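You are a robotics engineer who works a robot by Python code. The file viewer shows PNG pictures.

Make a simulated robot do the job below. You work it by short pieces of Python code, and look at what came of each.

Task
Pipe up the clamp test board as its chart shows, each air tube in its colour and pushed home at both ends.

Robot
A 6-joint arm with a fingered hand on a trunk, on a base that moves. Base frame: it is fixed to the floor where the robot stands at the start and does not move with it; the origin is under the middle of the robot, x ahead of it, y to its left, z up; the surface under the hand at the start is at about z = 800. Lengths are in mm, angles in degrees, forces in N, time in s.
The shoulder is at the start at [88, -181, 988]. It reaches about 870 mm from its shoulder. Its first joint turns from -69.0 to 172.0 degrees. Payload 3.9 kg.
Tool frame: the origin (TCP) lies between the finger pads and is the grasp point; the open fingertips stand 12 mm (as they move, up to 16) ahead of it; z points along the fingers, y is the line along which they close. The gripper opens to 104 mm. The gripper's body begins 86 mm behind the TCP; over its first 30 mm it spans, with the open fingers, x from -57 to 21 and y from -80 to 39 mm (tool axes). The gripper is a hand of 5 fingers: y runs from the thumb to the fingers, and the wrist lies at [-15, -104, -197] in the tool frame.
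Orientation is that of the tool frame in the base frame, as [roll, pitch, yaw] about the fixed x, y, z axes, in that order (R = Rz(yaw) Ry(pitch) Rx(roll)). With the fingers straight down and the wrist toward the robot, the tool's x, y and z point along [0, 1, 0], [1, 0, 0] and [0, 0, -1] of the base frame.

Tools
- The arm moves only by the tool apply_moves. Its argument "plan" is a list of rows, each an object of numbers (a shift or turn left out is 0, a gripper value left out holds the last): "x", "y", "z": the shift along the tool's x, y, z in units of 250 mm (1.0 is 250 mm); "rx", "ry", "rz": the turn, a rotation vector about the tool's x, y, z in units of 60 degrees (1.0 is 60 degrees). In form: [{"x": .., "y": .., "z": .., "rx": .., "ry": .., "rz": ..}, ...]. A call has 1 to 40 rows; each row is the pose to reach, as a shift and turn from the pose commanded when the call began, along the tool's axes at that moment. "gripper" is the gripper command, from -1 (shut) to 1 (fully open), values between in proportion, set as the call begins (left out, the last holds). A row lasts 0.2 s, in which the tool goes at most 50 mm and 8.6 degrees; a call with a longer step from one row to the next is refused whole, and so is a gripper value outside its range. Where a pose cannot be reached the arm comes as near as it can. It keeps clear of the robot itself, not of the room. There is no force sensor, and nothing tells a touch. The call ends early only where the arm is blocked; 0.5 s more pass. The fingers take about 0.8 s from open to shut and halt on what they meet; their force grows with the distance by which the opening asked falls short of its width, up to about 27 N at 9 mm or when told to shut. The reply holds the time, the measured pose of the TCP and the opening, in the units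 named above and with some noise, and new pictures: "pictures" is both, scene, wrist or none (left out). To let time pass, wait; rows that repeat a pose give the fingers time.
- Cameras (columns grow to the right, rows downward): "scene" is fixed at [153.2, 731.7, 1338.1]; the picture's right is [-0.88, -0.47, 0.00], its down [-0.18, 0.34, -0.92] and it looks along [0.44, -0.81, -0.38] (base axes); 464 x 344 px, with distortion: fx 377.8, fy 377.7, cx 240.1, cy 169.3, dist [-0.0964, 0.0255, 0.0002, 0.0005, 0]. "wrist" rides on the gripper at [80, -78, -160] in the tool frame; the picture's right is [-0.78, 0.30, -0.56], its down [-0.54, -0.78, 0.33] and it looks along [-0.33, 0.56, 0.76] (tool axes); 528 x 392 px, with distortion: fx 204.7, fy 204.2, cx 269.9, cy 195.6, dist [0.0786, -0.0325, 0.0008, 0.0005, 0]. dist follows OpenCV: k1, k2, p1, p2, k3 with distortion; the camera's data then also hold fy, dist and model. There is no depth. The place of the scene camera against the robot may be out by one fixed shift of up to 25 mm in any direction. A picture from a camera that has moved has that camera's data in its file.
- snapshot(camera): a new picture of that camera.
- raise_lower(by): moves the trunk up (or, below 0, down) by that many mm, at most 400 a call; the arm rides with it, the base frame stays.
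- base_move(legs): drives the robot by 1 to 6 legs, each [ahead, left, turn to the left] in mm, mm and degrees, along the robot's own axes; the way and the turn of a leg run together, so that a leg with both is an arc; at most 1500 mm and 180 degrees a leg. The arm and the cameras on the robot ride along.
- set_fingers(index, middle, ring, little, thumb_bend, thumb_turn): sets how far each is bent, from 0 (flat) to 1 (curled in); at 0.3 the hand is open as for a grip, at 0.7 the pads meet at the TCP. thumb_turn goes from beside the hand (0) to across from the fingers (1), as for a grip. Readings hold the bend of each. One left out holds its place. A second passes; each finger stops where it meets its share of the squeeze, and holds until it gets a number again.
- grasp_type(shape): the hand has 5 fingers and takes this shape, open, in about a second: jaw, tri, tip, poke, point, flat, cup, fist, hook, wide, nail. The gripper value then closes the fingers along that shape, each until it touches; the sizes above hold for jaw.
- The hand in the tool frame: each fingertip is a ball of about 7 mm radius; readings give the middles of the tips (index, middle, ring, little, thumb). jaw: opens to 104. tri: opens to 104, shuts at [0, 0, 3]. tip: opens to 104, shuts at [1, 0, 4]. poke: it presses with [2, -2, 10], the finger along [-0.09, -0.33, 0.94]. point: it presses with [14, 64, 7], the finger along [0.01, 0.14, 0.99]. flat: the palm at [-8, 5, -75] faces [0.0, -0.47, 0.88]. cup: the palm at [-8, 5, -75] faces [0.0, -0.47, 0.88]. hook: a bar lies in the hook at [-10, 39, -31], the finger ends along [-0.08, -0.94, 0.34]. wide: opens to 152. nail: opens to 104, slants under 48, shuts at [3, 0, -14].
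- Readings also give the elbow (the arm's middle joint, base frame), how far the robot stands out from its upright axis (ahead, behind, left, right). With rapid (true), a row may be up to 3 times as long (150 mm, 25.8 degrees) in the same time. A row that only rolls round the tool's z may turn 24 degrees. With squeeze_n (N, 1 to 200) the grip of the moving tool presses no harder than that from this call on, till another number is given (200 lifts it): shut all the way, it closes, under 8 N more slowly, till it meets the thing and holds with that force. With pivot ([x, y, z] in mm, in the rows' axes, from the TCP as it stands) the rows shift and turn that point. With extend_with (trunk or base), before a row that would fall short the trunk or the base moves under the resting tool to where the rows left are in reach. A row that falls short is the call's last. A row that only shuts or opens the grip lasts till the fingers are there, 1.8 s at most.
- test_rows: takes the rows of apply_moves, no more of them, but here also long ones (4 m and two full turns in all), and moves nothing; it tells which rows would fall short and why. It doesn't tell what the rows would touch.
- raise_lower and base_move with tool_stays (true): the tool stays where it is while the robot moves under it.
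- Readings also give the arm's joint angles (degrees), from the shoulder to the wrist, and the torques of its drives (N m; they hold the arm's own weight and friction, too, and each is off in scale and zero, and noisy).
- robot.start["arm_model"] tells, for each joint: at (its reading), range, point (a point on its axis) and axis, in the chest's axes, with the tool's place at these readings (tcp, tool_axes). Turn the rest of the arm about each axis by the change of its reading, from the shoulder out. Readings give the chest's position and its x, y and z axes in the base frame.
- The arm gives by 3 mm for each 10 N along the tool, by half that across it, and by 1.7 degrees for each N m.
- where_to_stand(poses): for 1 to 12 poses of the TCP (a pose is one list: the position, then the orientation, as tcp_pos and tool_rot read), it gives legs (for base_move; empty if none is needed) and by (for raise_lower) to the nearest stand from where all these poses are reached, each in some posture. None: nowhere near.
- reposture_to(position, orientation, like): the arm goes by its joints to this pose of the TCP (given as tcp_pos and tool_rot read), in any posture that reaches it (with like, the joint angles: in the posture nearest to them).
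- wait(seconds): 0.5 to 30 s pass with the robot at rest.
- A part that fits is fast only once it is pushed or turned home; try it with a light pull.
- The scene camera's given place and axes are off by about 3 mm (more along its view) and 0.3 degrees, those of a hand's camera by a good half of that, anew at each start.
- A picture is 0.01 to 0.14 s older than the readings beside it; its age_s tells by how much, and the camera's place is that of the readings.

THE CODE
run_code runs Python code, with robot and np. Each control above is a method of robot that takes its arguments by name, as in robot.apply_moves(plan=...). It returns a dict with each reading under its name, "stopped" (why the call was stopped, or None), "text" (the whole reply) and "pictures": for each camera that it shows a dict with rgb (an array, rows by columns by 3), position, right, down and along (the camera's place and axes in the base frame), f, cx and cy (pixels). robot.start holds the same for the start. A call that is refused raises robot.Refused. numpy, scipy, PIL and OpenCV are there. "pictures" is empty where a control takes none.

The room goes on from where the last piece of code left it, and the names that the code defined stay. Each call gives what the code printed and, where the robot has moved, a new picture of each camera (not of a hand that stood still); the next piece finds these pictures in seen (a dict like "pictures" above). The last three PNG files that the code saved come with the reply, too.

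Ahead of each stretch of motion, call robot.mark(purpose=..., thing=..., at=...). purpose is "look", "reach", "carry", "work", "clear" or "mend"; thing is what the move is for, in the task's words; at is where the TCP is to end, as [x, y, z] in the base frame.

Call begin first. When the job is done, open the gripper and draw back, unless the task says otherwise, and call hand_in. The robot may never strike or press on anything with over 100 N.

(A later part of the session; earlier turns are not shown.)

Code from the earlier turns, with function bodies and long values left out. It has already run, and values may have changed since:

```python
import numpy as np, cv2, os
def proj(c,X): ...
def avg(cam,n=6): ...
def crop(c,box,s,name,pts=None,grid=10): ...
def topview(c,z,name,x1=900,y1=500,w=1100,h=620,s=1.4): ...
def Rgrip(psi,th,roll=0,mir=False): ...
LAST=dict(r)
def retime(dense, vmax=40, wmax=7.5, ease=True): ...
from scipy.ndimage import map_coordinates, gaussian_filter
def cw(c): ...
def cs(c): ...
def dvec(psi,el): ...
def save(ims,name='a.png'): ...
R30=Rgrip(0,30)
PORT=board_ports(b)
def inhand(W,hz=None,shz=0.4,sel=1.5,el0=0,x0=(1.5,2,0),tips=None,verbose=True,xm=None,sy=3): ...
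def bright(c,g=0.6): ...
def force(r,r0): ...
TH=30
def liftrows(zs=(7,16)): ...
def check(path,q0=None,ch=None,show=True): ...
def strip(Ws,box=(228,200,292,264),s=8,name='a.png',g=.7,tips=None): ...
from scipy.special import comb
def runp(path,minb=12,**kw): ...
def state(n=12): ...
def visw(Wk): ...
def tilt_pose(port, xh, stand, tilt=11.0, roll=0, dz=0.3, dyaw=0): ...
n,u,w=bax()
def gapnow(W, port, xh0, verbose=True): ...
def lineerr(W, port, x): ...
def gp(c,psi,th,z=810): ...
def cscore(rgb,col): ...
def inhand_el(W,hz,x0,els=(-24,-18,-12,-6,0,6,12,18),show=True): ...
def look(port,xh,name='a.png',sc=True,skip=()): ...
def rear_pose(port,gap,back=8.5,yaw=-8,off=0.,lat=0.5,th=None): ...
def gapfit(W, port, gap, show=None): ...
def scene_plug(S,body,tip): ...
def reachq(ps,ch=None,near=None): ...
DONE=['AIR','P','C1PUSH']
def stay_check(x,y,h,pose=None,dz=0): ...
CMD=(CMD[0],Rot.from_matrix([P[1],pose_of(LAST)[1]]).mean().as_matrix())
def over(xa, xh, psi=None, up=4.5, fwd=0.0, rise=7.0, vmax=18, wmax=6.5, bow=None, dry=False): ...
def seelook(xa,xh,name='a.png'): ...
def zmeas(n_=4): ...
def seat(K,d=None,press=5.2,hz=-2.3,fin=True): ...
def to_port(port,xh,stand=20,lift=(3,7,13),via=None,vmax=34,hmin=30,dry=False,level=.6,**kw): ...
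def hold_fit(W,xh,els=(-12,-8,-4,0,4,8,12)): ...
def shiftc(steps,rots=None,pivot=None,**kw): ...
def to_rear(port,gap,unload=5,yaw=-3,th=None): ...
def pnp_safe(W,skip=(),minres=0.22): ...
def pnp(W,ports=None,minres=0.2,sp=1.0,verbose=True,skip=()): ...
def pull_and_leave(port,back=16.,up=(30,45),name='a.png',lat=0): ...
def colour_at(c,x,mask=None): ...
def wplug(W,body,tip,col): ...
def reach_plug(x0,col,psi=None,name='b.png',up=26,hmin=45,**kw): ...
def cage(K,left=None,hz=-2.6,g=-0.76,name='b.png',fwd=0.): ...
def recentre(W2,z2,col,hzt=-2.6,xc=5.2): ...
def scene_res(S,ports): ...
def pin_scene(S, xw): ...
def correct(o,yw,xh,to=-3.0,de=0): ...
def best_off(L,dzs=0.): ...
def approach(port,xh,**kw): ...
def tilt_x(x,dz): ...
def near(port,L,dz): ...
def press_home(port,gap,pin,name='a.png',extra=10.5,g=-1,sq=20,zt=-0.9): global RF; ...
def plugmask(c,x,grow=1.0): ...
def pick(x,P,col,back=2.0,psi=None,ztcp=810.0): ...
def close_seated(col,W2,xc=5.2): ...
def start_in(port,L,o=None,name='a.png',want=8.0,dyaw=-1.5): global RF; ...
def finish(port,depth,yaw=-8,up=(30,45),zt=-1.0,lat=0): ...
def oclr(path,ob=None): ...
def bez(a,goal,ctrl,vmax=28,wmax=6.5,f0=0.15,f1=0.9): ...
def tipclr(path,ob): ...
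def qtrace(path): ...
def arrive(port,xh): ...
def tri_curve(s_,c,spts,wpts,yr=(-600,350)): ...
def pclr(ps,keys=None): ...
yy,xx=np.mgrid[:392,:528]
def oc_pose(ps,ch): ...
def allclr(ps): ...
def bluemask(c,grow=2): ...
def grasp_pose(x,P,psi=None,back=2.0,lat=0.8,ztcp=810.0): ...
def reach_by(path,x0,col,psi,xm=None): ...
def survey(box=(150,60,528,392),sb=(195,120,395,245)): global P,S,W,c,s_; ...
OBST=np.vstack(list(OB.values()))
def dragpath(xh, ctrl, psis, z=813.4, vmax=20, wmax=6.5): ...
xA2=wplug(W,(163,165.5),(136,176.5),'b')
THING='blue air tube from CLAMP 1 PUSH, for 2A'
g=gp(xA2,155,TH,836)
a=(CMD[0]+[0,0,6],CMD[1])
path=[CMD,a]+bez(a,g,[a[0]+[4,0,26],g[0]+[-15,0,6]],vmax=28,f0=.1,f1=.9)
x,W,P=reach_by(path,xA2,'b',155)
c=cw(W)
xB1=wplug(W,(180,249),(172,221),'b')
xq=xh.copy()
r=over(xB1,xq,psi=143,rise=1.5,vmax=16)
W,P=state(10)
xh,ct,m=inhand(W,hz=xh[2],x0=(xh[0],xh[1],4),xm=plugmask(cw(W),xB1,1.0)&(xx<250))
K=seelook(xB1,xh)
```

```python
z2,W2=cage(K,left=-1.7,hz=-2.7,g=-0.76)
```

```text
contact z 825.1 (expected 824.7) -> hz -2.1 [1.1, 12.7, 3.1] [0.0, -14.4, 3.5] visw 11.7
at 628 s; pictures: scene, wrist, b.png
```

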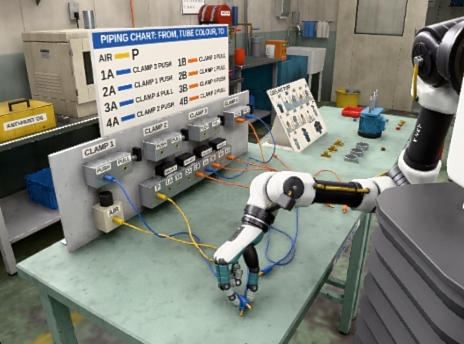

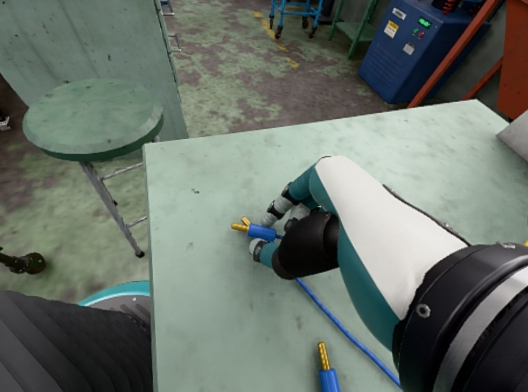

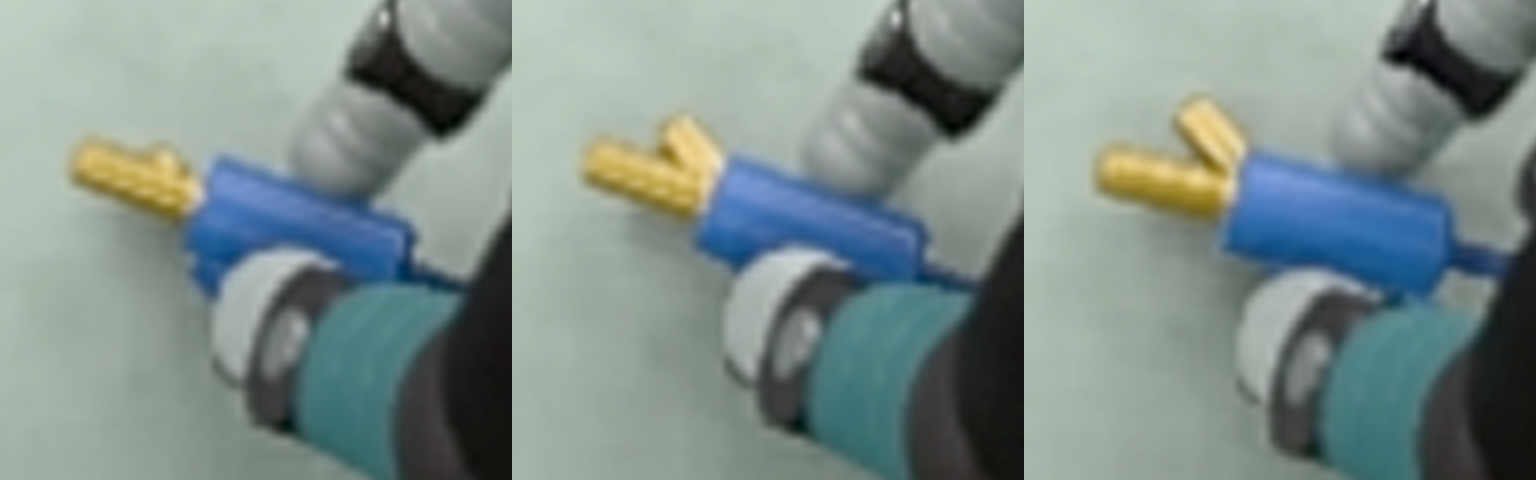

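```python
xh=close_seated('b',W2,xc=3.5)
port='2A';xq=xh.copy();xq[3]=3
goal=tilt_pose(port,xq,20,tilt=0,dz=0);pre=liftrows((3,7,13))
path=pre+bez(pre[-1],(goal[0]-2*n,goal[1]),[(425,222,900),(500,150,940),(540,-60,930),(620,-125,890),goal[0]-45*n+[0,0,8]],vmax=26,wmax=7,f0=.08,f1=.85)+[goal]
qtrace(path);print(oclr(path).round(0))
```

```text
in hand [ 3.   0.9 -2.2  4.6  0. ] tip [31.8  3.2 -2.2] e 10.6
hz -2.2 [1.2, 11.3, 3.8] [-0.5, -10.6, 3.1] visw 9.4
[419. 224. 823.] [140.  28.  -0.] [-14.  21.   0. 120.  48. -66.   3.] [ 0. 24. 75.  1.]
[419. 224. 827.] [140.  28.  -0.] [-14.  22.   0. 120.  48. -67.   4.] [ 0. 24. 75.  1.]
[419. 224. 833.] [140.  28.  -0.] [-14.  22.   0. 121.  48. -67.   5.] [ 0. 23. 74.  1.]
[422. 222. 847.] [140.  28.  -0.] [-14.  24.   0. 123.  49. -67.   7.] [ 0. 21. 71.  2.]
[431. 212. 868.] [140.  28.  -0.] [-14.  31.   0. 125.  53. -66.  11.] [ 0. 19. 67.  7.]
[443. 195. 884.] [136.  28.   0.] [-17.  39.   0. 128.  53. -59.  20.] [ 0. 16. 61.  8.]
[455. 176. 894.] [129.  28.   0.] [-23.  47.   0. 130.  50. -50.  32.] [ 0. 14. 53. 12.]
[466. 157. 902.] [122.  28.   0.] [-30.  56.   0. 130.  41. -41.  48.] [ 0. 14. 39. 16.]
[475. 140. 906.] [116.  28.   0.] [-38.  65.   0. 130.  26. -31.  71.] [ 0. 14. 17. 23.]
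[484. 123. 909.] [109.  28.   0.] [-51.  80.   0. 125.  -6. -21. 115.] [19. 15.  5. 44.]
[492. 107. 912.] [102.  28.   0.] [-51.  78.   0. 127.  -4. -24. 115.] [47. 15.  4.  3.]
[500.  92. 913.] [95. 28.  0.] [-50.  74.   0. 129.  -2. -29. 115.] [60. 15.  3.  5.]
[508.  78. 914.] [88. 28.  0.] [-50.  72.   0. 129.  -4. -35. 119.] [61. 15.  2.  6.]
[516.  64. 915.] [81. 28.  0.] [-50.  72.   0. 130.  -7. -39. 126.] [65. 14.  3.  7.]
[524.  50. 915.] [74. 28.  0.] [-53.  77.   0. 129. -12. -43. 140.] [62. 13.  9. 14.]
[531.  36. 914.] [68. 28.  0.] [-51.  74.   0. 129.  -9. -51. 140.] [54. 15.  7.  7.]
[539.  22. 914.] [61. 28.  0.] [-48.  71.   0. 129.  -5. -58. 140.] [44. 15.  3.  7.]
[548.   9. 913.] [54. 28.  0.] [-44.  64.   0. 129.  -4. -64. 137.] [34. 15.  7.  7.]
[556.  -5. 911.] [47. 28.  0.] [-35.  53.   0. 128.  -3. -73. 128.] [15. 16. 25. 11.]
[565. -19. 909.] [40. 28.  0.] [-46.  73.   0. 127.   0. -73. 154.] [ 2. 17.  4. 26.]
[575. -32. 907.] [33. 28.  0.] [-50.  83.   0. 125.   6. -75. 168.] [ 0.  4. 18. 14.]
[586. -46. 904.] [26. 28.  0.] [-54.  91.   0. 124.  12. -76. 179.] [ 0. -7. 30. 11.]
[598. -61. 901.] [20. 28.  0.] [-56.  98.   0. 121.  20. -75. 188.] [  0. -16.  39.   9.]
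[611. -75. 897.] [13. 28.  0.] [-58. 105.   0. 118.  28. -73. 195.] [  0. -23.  48.   8.]
[628. -90. 892.] [ 6. 28.  0.] [-60. 111.   0. 114.  36. -69. 201.] [  0. -29.  59.   9.]
[ 647. -104.  885.] [-1. 28. -0.] [-64. 118.   0. 108.  46. -64. 205.] [  0. -33.  70.   9.]
[ 669. -116.  878.] [-6. 28. -0.] [-68. 124.   0. 101.  55. -58. 205.] [  0. -33.  71.   9.]
[ 692. -125.  871.] [-6. 28. -0.] [-72. 126.   0.  94.  58. -53. 203.] [  0. -31.  67.   6.]
[ 716. -131.  864.] [-6. 28. -0.] [-76. 130.   0.  87.  63. -48. 200.] [  0. -28.  60.   7.]
[ 734. -133.  859.] [-6. 28. -0.] [-79. 132.   0.  82.  69. -44. 197.] [  0. -25.  54.   6.]
[ 744. -133.  857.] [-6. 28. -0.] [-81. 134.   0.  78.  72. -42. 195.] [  0. -23.  50.   3.]
[ 746. -133.  857.] [-6. 28. -0.] [-82. 134.   0.  78.  73. -42. 195.] [  0. -23.  49.   1.]
[149. 151. 154. 158. 160. 155. 146. 141. 139. 140. 144. 144. 135. 128. 120. 112. 112. 119. 123. 136. 137. 139. 134. 117.  98.  78.  62.  65.  79.  96. 107.
 109.]
at 629 s; pictures: scene, wrist, b.png
```

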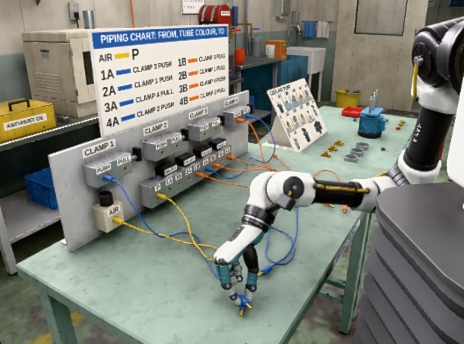

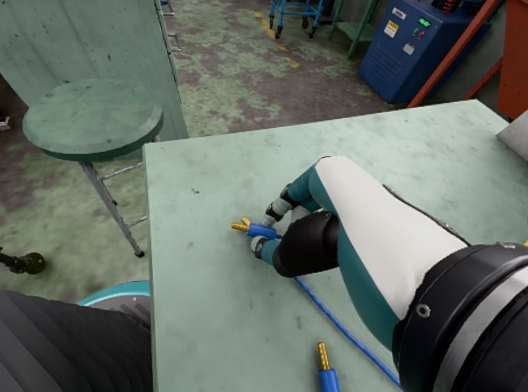

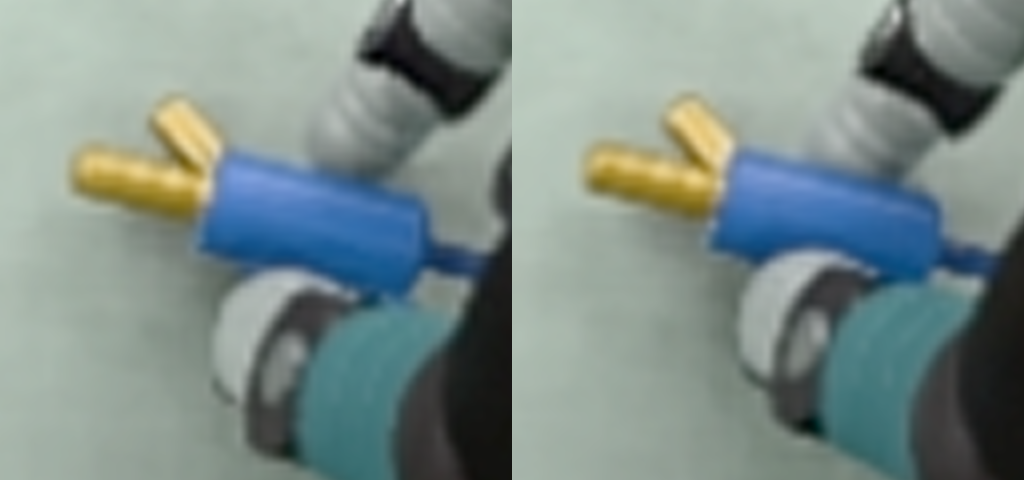

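```python
def summ(path):
    o,q=check(path);print('obst',oclr(path).round(0).min(),'pin',min(tipclr(path,OBST)));return o[:,0].max()<1 and o[:,1].min()>8 and o[:,2].min()>30
for ctrl,f0,f1 in (([(430,235,890),(560,250,925),(650,90,920),(645,-110,895),goal[0]-45*n+[0,0,8]],.05,.62),([(430,240,890),(580,260,915),(660,100,910),(655,-110,890),goal[0]-45*n+[0,0,8]],.05,.7)):
    path=pre+bez(pre[-1],(goal[0]-2*n,goal[1]),ctrl,vmax=26,wmax=7,f0=f0,f1=f1)+[goal];summ(path)
qtrace(path);print(oclr(path).round(0))
```

```text
rows 36 ikerr 0.0 margin 8 sv 67 dq 8 board 39 table 27 q end [ 19.  35.   0.  61. -12. -81. 131.]
obst 16.0 pin 41
rows 34 ikerr 0.0 margin 12 sv 71 dq 7 board 39 table 27 q end [ 19.  35.   0.  61. -12. -81. 131.]
obst 16.0 pin 41
[419. 224. 823.] [140.  28.  -0.] [-14.  21.   0. 120.  48. -66.   3.] [ 0. 24. 75.  1.]
[419. 224. 827.] [140.  28.  -0.] [-14.  22.   0. 120.  48. -67.   4.] [ 0. 24. 75.  1.]
[419. 224. 833.] [140.  28.  -0.] [-14.  22.   0. 121.  48. -67.   5.] [ 0. 23. 74.  1.]
[425. 227. 846.] [140.  28.  -0.] [-12.  23.   0. 122.  48. -69.   7.] [ 0. 22. 73.  2.]
[443. 231. 863.] [137.  28.   0.] [-10.  24.   0. 122.  48. -69.  11.] [ 0. 22. 72.  5.]
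[465. 229. 874.] [130.  28.   0.] [ -9.  25.   0. 123.  43. -68.  19.] [ 0. 21. 71.  7.]
[483. 225. 882.] [123.  28.   0.] [ -9.  25.   0. 123.  38. -66.  26.] [ 0. 21. 71.  7.]
[499. 218. 887.] [117.  28.   0.] [ -9.  25.   0. 123.  33. -65.  33.] [ 0. 21. 71.  7.]
[513. 210. 890.] [110.  28.   0.] [ -9.  25.   0. 123.  27. -65.  40.] [ 0. 21. 71.  7.]
[526. 202. 893.] [103.  28.   0.] [ -9.  24.   0. 123.  21. -65.  46.] [ 0. 21. 71.  7.]
[537. 193. 895.] [96. 28.  0.] [ -9.  23.   0. 123.  15. -66.  53.] [ 0. 21. 72.  6.]
[548. 183. 897.] [89. 28.  0.] [ -9.  21.   0. 122.  10. -67.  59.] [ 0. 22. 73.  6.]
[558. 173. 898.] [82. 28.  0.] [ -8.  20.   0. 121.   4. -68.  64.] [ 0. 23. 74.  6.]
[567. 163. 899.] [75. 28.  0.] [ -8.  18.   0. 120.  -2. -70.  70.] [ 0. 24. 76.  6.]
[575. 152. 899.] [68. 28.  0.] [ -7.  17.   0. 119.  -7. -72.  75.] [ 0. 25. 78.  5.]
[583. 141. 900.] [61. 28.  0.] [ -5.  16.   0. 117. -12. -75.  80.] [ 0. 27. 80.  5.]
[591. 130. 900.] [54. 28.  0.] [ -4.  15.   0. 115. -16. -77.  86.] [ 0. 29. 83.  5.]
[598. 118. 900.] [47. 28.  0.] [ -2.  14.   0. 113. -20. -80.  91.] [ 0. 31. 85.  5.]
[606. 106. 900.] [40. 28.  0.] [ -1.  14.   0. 111. -23. -83.  96.] [ 0. 32. 88.  5.]
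[613.  93. 899.] [33. 28.  0.] [  1.  14.   0. 108. -25. -86. 101.] [ 0. 29. 90.  5.]
[619.  79. 898.] [26. 28.  0.] [  3.  14.   0. 106. -27. -90. 106.] [ 0. 25. 92.  5.]
[626.  64. 898.] [20. 28.  0.] [  5.  15.   0. 102. -28. -93. 111.] [ 0. 22. 95.  5.]
[633.  48. 896.] [13. 28.  0.] [  7.  16.   0.  99. -29. -96. 116.] [ 0. 19. 96.  5.]
[641.  30. 895.] [ 6. 28.  0.] [   9.   18.    0.   95.  -28. -100.  121.] [ 0. 15. 97.  5.]
[649.   9. 893.] [-1. 28. -0.] [  11.   20.    0.   91.  -26. -102.  127.] [ 0. 13. 97.  5.]
[658. -15. 890.] [-6. 28. -0.] [  12.   23.    0.   88.  -23. -103.  130.] [ 0. 12. 94.  4.]
[667. -39. 886.] [-6. 28. -0.] [  11.   27.    0.   87.  -19. -101.  132.] [ 0. 14. 90.  4.]
[677. -63. 882.] [-6. 28. -0.] [ 10.  30.   0.  86. -16. -99. 133.] [ 0. 16. 86.  4.]
[687. -86. 878.] [-6. 28. -0.] [  9.  33.   0.  83. -12. -96. 134.] [ 0. 19. 83.  3.]
[ 700. -108.  872.] [-6. 28. -0.] [  9.  35.   0.  79. -10. -92. 134.] [ 0. 23. 81.  4.]
[ 717. -125.  865.] [-6. 28. -0.] [ 12.  37.   0.  73.  -9. -88. 133.] [ 0. 27. 79.  6.]
[ 734. -132.  860.] [-6. 28. -0.] [ 16.  36.   0.  66. -11. -84. 132.] [ 0. 31. 77.  7.]
[ 744. -133.  857.] [-6. 28. -0.] [ 18.  35.   0.  62. -12. -82. 131.] [ 0. 33. 75.  4.]
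[ 746. -133.  857.] [-6. 28. -0.] [ 19.  35.   0.  61. -12. -81. 131.] [ 0. 34. 74.  1.]
[149. 151. 154. 157. 155. 148. 137. 128. 120. 115. 110. 105.  96.  87.  79.  74.  71.  71.  72.  69.  68.  68.  66.  64.  63.  65.  71.  80.  76.  53.  32.
  21.  16.  16.]
at 629 s; pictures: none, as the robot has not moved
```

```python
robot.mark(purpose='carry',thing=THING,at=tilt_pose(port,xq,0,0)[0].round(0).tolist())
r=runp(path);assert r is not None
L,dz=arrive(port,xh)
```

```text
rows 34 ikerr 0.0 margin 12 sv 71 dq 7 board 39 table 27 q end [ 19.  35.   0.  61. -12. -81. 131.]
t 637.1 tcp [744.8, -132.2, 858.4] rot [-179.8, -27.9, -5.9] open 7.5 stopped None
  q [17.5, 35.8, 0.0, 64.5, -11.1, -83.3, 131.0] base [26.8, 166.4, 35.6] trunk [-384.0, 73.0]
  bend [0.66, 1.0, 1.0, 1.0, 0.67, 1.0] tips [[1.2, 11.3, 3.8], [-9.1, -1.5, -59.1], [-24.6, -5.4, -64.6], [-36.8, -5.4, -71.1], [0.7, -11.1, 3.5]]
measured - commanded [-0.9  0.8  0.8]
pitch {-12: np.float64(8.38), -8: np.float64(6.97), -4: np.float64(5.7), 0: np.float64(4.88), 4: np.float64(4.49), 8: np.float64(4.75), 12: np.float64(4.9)} yaw [-5.5 -3.8 -2.2 -0.4  1.2  3.   4.6]
pnp [-0.5 -0.3  0.2] {'1A': [0.2, -0.1], '1B': [0.0, 0.3], '2A': [-0.3, -0.1], 'C2PULL': [-0.1, -0.2], 'C3PUSH': [0.1, 0.2]}
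in hand [ 3.8  1.  -2.2 -0.9  0. ] visw 10.0 | tip kin [-19.9  -1.1   0.6] pnp [-19.3  -1.    0.3] yaw -4.0 el -0.0 | centre off axis [0.7 0.3]
pin above fit 1.8 mm (contrast 5)
at 637 s; pictures: scene, wrist, c.png
```

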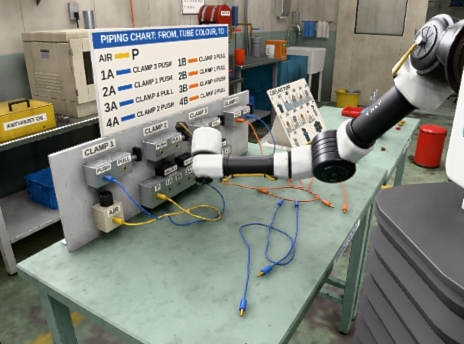

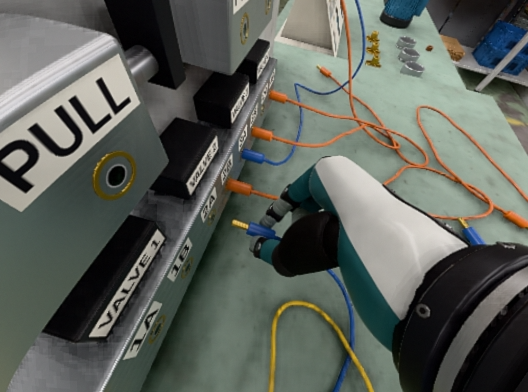

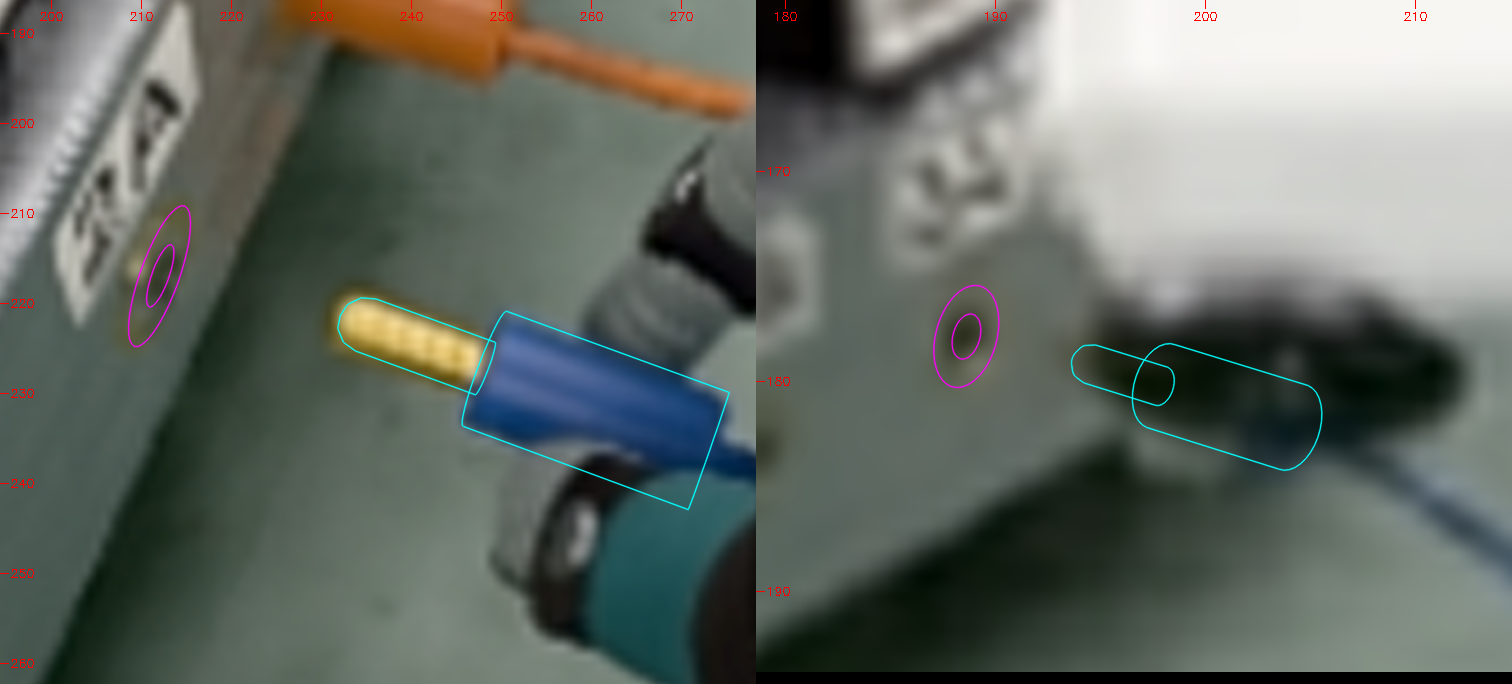

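```python
L,dz=near(port,L,1.2);print(best_off(L))
S=avg('scene',24);crop(bright(cs(S),.85),(80,150,260,270),7,'b.png',None,10);
```

```text
pnp [-0.9 -0.7  1.3] {'1A': [0.1, 0.1], '1B': [0.1, -0.1], 'C2PULL': [-0.1, -0.2], 'C3PUSH': [-0.1, 0.3]}
in hand [ 4.   1.1 -2.2 -1.8  2.4] visw 10.0 | tip kin [-4.2 -1.2  0.1] pnp [-3.5 -1.8 -1. ] yaw -1.8 el 0.6 | centre off axis [-1.  -1.2]
pin above fit 1.0 mm (contrast 19)
[-3.7 -1.6 -0.6]
at 638 s; pictures: scene, wrist, c.png, b.png
```

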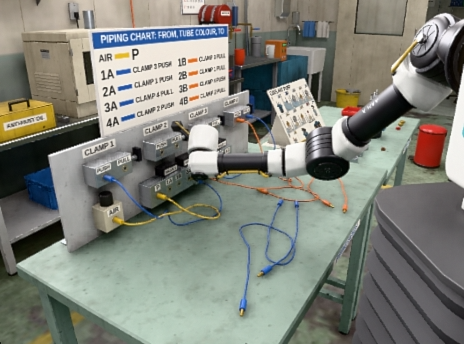

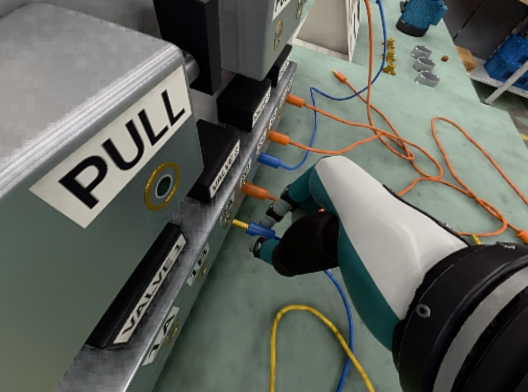

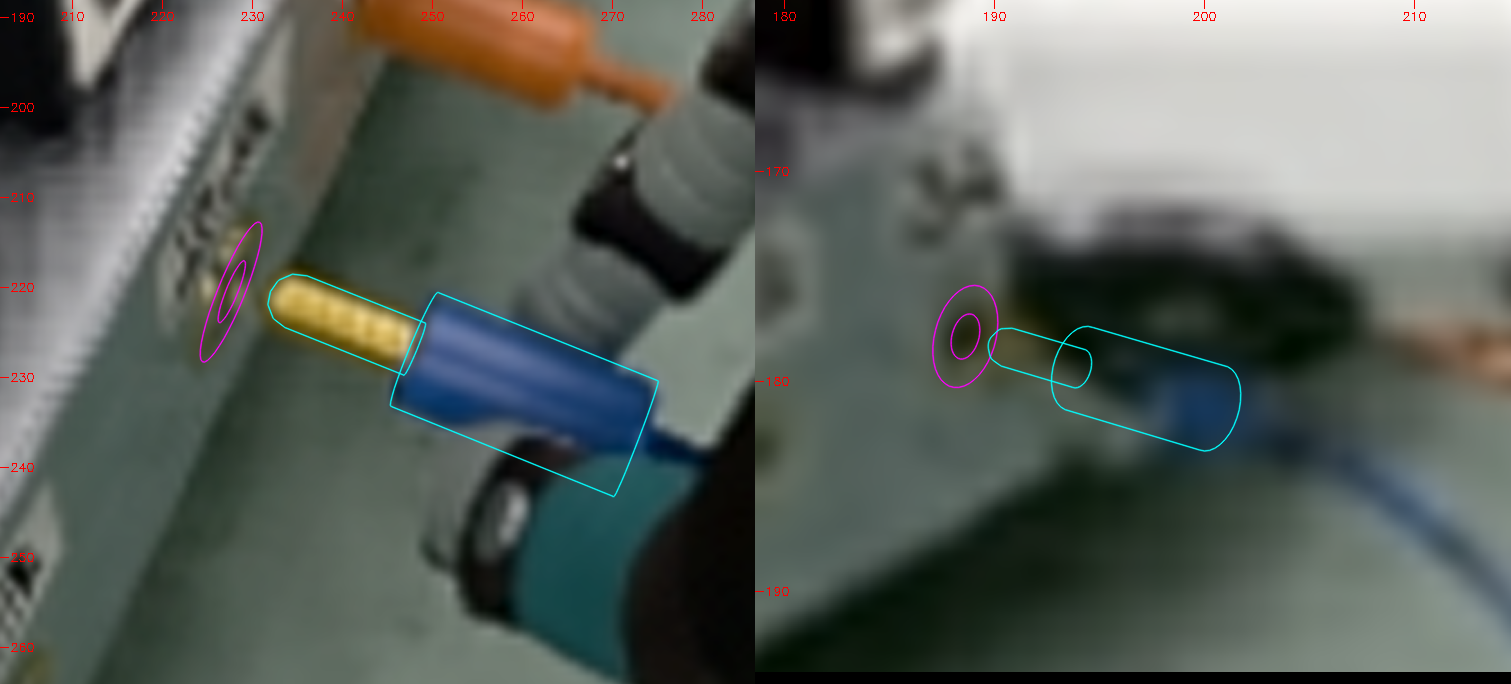

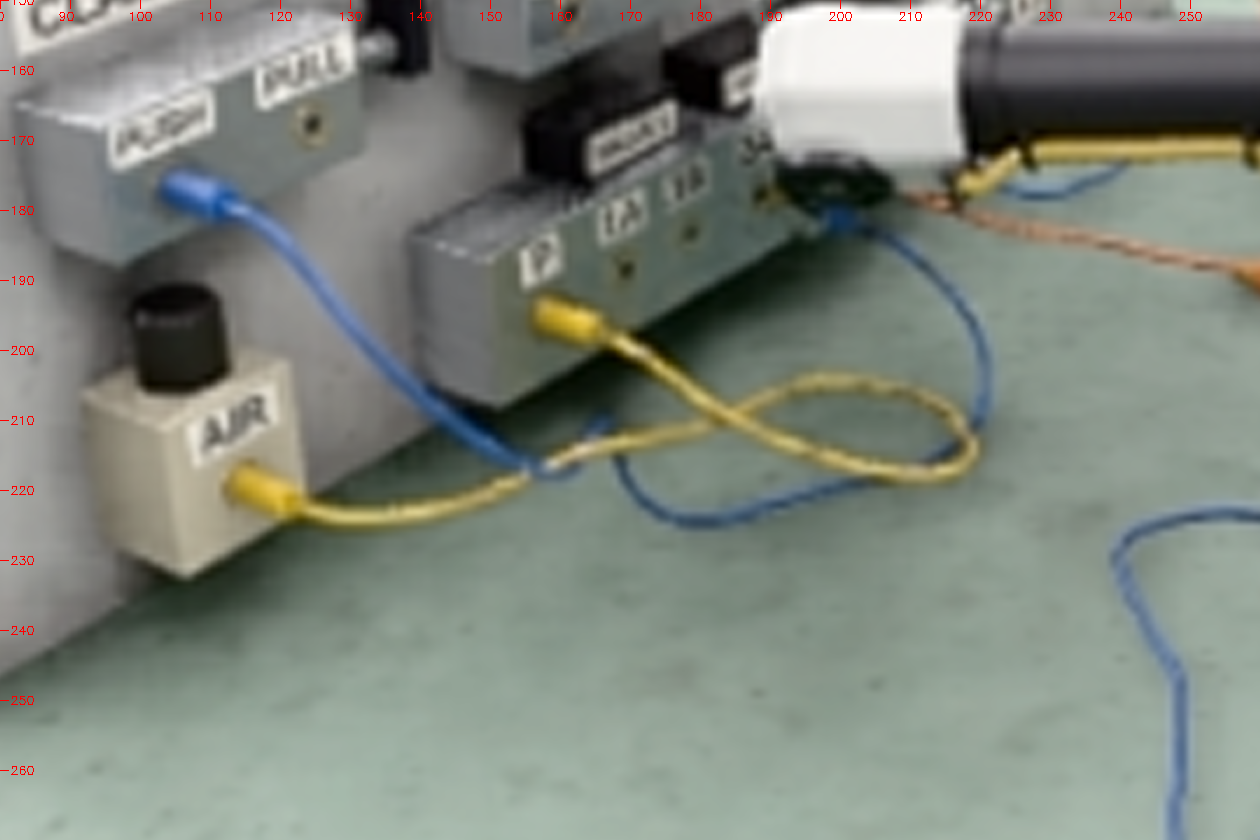

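```python
robot.mark(purpose='work',thing='push the plug into port '+port,at=(CMD[0]+13*n).round(0).tolist())
x_,o_=start_in(port,L,o=(-3.8,-1.4,0.0),dyaw=-1)
```

```text
in hand [ 3.   1.2 -2.2 -0.1  2.4] depth 0.7 tip off [ 0.7 -0.7] yaw 1.1 visw 10.2
F [ 1.9  0.4 -0.3] line [ 0.7  0.2 -1. ]
at 639 s; pictures: scene, wrist, a.png
```

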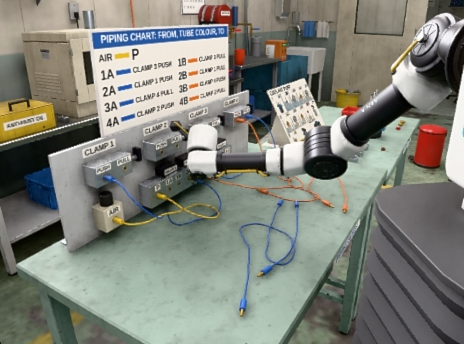

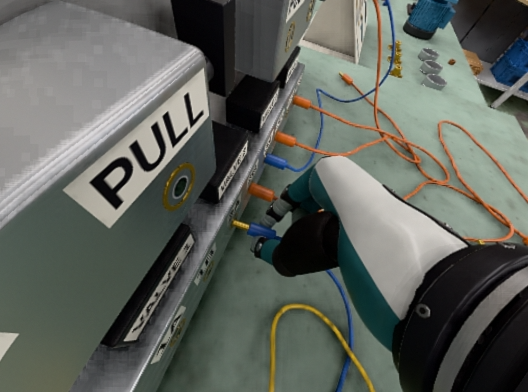

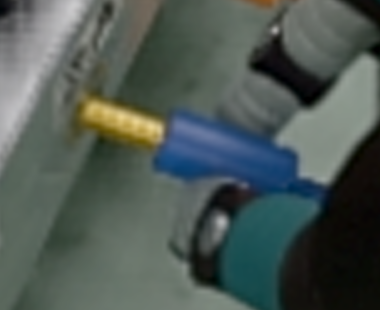

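```python
L2=look(port,x_,name='c.png');dz=pin_scene(cs(avg('scene',40)),L2['xw']);print(force(LAST,RF))
W=L2['W'];o=hold_fit(W,x_)
ctr=(233,222);crop(bright(W,.7),(215,205,255,240),22,'a.png',None,5);
```

```text
pnp [-0.3 -0.1 -0.1] {'1A': [-0.2, 0.2], '1B': [-0.1, -0.3], 'C2PULL': [0.1, 0.0]}
in hand [ 3.   1.2 -2.2 -0.2  2.4] visw 10.1 | tip kin [ 1.3  0.8 -0.6] pnp [ 1.2  0.9 -0.7] yaw 1.0 el 0.5 | centre off axis [ 0.4 -0.9]
pin above fit 1.1 mm (contrast 17)
[ 1.9  0.4 -0.3]
pitch {-12: np.float64(8.8), -8: np.float64(7.54), -4: np.float64(6.38), 0: np.float64(5.57), 4: np.float64(5.1), 8: np.float64(5.25), 12: np.float64(5.45)} yaw [-5.8 -4.2 -2.5 -0.9  0.8  2.5  4.4]
at 639 s; pictures: c.png, a.png
```

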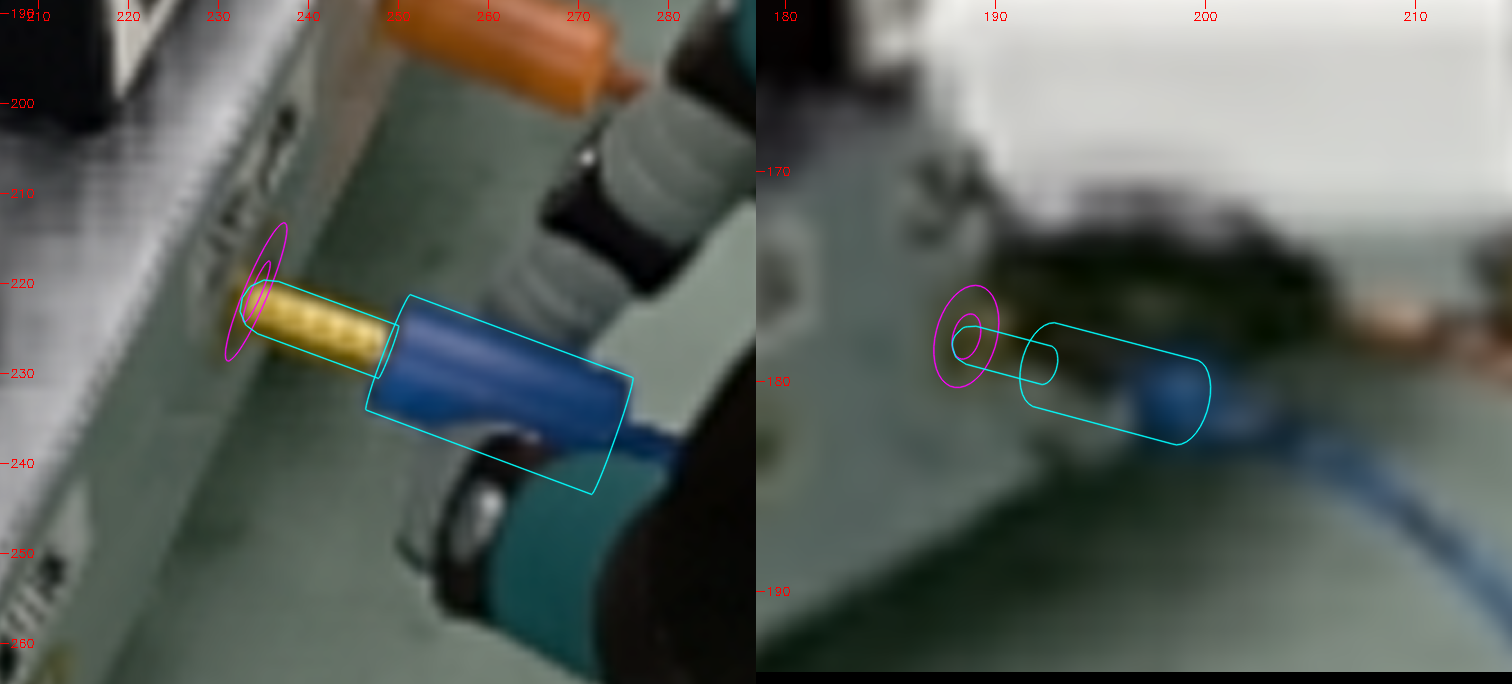

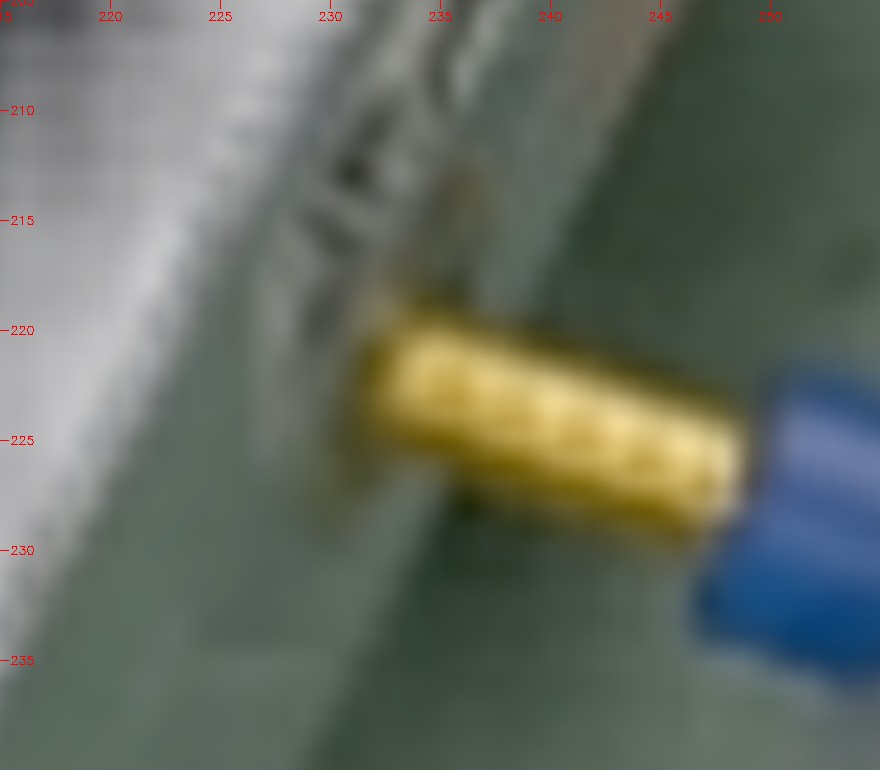

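```python
r=shiftc([(0,-1.0,.2),(1,-1.1,.3),(3.2,-1.0,.3)])
W,P=state(8);x_,o_=gapnow(W,port,x_);print('F',force(r,RF),'line',lineerr(W,port,x_));strip([L2['W'],W],box=(216,200,292,262),s=8,name='a.png')
```

```text
in hand [-0.3 -0.9 -2.2  3.2  2.4] depth 0.6 tip off [ 0.5 -0.2] yaw 4.4 visw 7.8
F [4.  0.6 0.2] line [ 0.7 -1.5 -0.5]
at 640 s; pictures: scene, wrist, a.png
```

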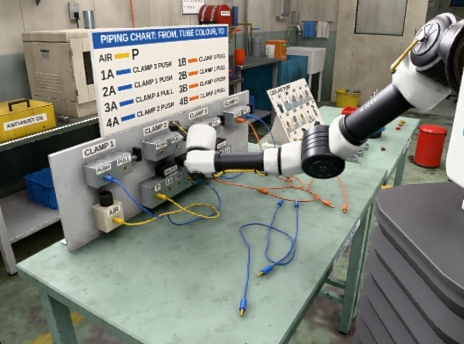

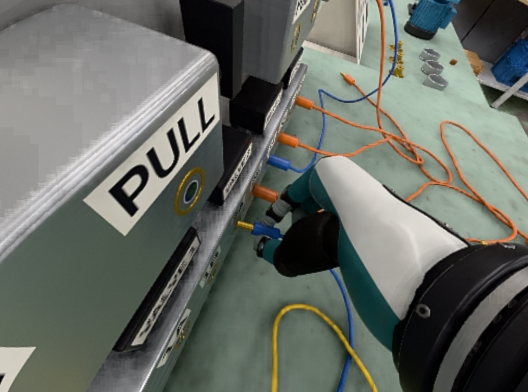

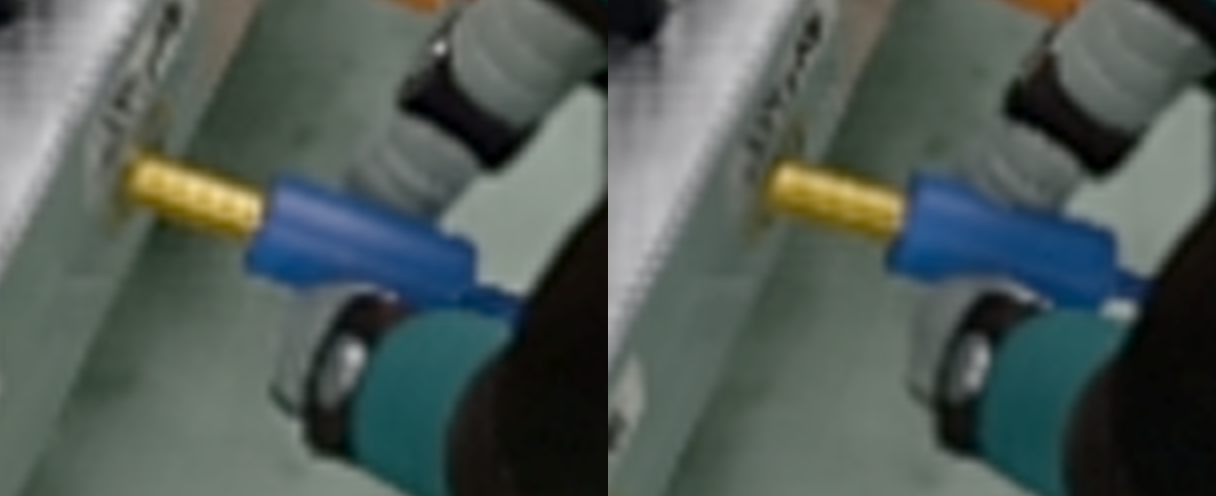

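```python
robot.mark(purpose='mend',thing='back the pin off port '+port,at=(CMD[0]-8*n).round(0).tolist())
r=shiftc([(-3,.5,0),(-6,.6,0),(-8,.6,0)])
W,P=state(8);o=hold_fit(W,np.array([2,1,-1.8,0,2.4]));x_=o[4,:5]
L3=look(port,x_,name='c.png');S=avg('scene',80);s_=cs(S);dz=pin_scene(s_,L3['xw']);print(r['fingertips'][0],r['fingertips'][4])
def yel(S):
    f=S['rgb'].astype(float);Y=(f[...,0]-f[...,2]+12)*7;o=dict(S);o['rgb']=np.clip(np.dstack([Y,Y,Y]),0,255).astype(np.uint8);return o
xw=L3['xw'];d=dvec(xw[3],xw[4]);pts=proj(s_,[xw[:3]+t*d for t in (-12.5,12.5,20,26)]+[PORT[port]]);u0=pts[-1];box=(u0[0]-6,u0[1]-8,u0[0]+18,u0[1]+10)
save([crop(bright(s_,.6),box,30,None,pts,0),crop(yel(s_),box,30,None,pts,0)],'a.png')
```

```text
pitch {-12: np.float64(9.21), -8: np.float64(7.48), -4: np.float64(5.97), 0: np.float64(5.11), 4: np.float64(4.93), 8: np.float64(5.52), 12: np.float64(6.03)} yaw [-11.8 -10.3  -8.8  -7.   -5.4  -4.   -1.8]
pnp [-0.2 -0.1  1.4] {'1A': [0.2, -0.3], '1B': [-0.1, 0.1], 'C2PULL': [-0.1, 0.1]}
in hand [ 1.2 -0.3 -1.8  0.4  4. ] visw 9.8 | tip kin [-3.5 -0.5  1.4] pnp [-3.2 -1.5  0.7] yaw 1.7 el 2.2 | centre off axis [-2.3 -0.2]
pin above fit 0.1 mm (contrast 15)
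[1.9, 9.2, 4.2] [2.0, -9.2, 1.2]
at 649 s; pictures: scene, wrist, c.png, a.png
```

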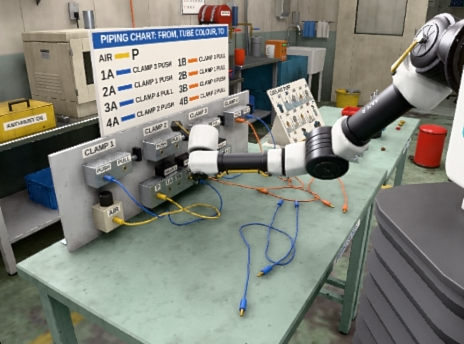

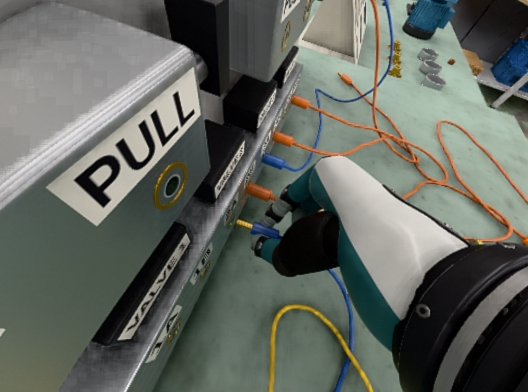

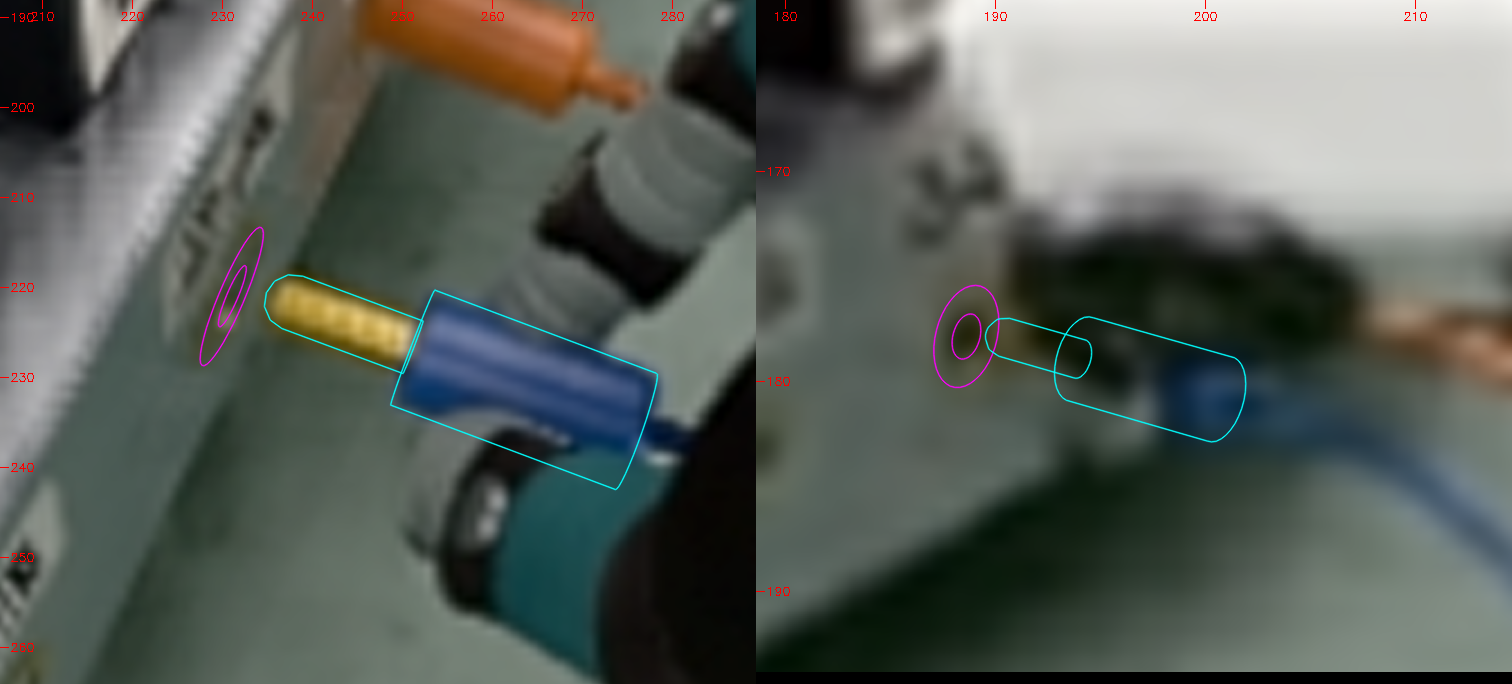

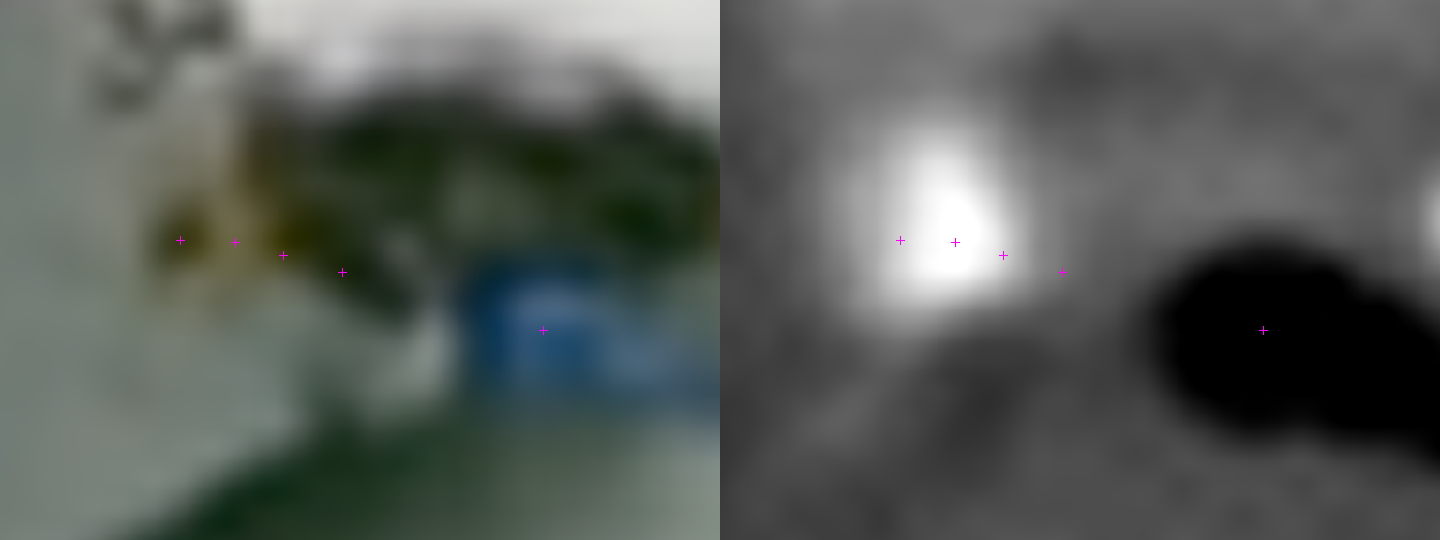

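```python
robot.mark(purpose='work',thing='push the plug into port '+port,at=(CMD[0]+13*n).round(0).tolist())
L=L3;x_,o_=start_in(port,L,o=(-3.4,-0.5,1.0),dyaw=-1)
```

```text
in hand [ 0.5 -0.5 -1.8 -0.   4. ] depth 3.3 tip off [0.8 0.3] yaw 0.1 visw 9.6
F [-0.5  1.1  0.6] line [ 3.3  0.7 -0.6]
in hand [-0.3 -0.6 -1.8  0.6  4. ] depth 4.8 tip off [-0.2  0.1] yaw -0.2 visw 7.3
F [1.1 2.1 1.5] line [ 4.8 -0.1 -0.8] [1.9, 9.2, 4.2] [1.2, -9.8, 3.5]
in hand [-0.8 -0.5 -1.8  1.8  3.9] depth 10.0 tip off [0.2 1.2] yaw -0.2 visw 5.6
F [1.9 2.6 2.1] line [10.   0.3  0.3] [1.2, 8.9, 3.0] [-0.1, -10.3, 3.0]
at 652 s; pictures: scene, wrist, a.png
```

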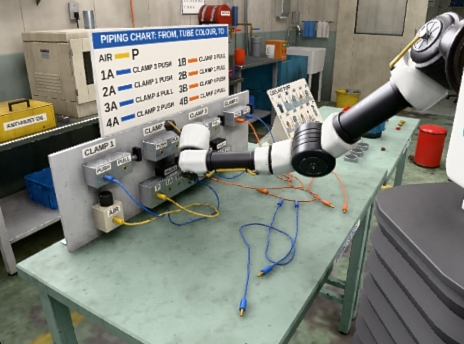

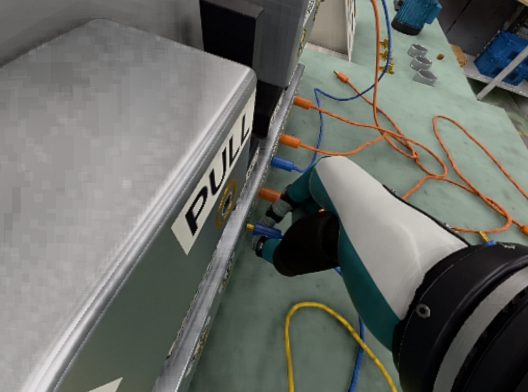

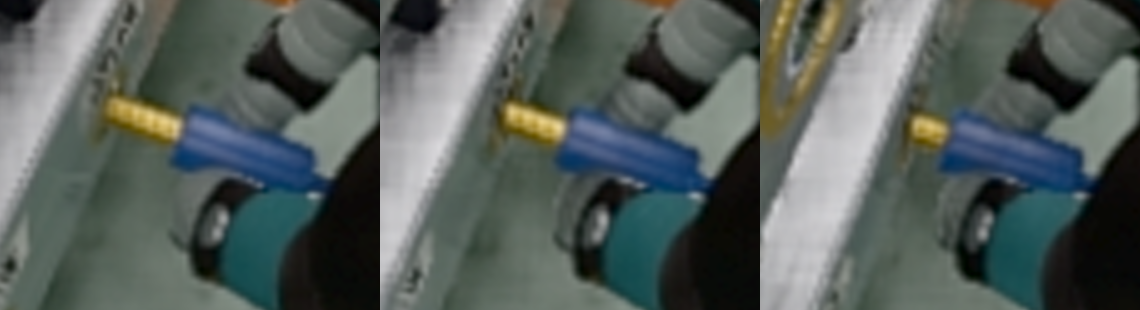

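```python
I=finish(port,o_[0],yaw=-6,up=(35,45));print(DONE)
```

```text
gap 7.4 left 0.8 yaw -1.2 pinch [-41.1  -0.1  -0.8]
[1.0, 10.5, 3.4] [-0.2, -9.4, 2.8]
F [17.8  2.2 -2.8] [1.1, 11.3, 4.8] [-9.8, -2.4, 2.4]
gap 6.9 left -0.4 yaw -0.3 pinch [-26.9  -1.5   1.8]
F [15.   4.4 -5.8]
gap 5.1 left -0.0 yaw -1.1 pinch [-20.7  -2.    4.2]
Traceback (most recent call last):
  File "code350", line 1, in <module>
    I=finish(port,o_[0],yaw=-6,up=(35,45));print(DONE)
  File "code260", line 8, in finish
    assert g_<1.5 and F[0]>16 and 9<sep<19,'not home'
           ^^^^^^^^^^^^^^^^^^^^^^^^^^^^^^^
AssertionError: not home
at 659 s; pictures: scene, wrist, a.png
```

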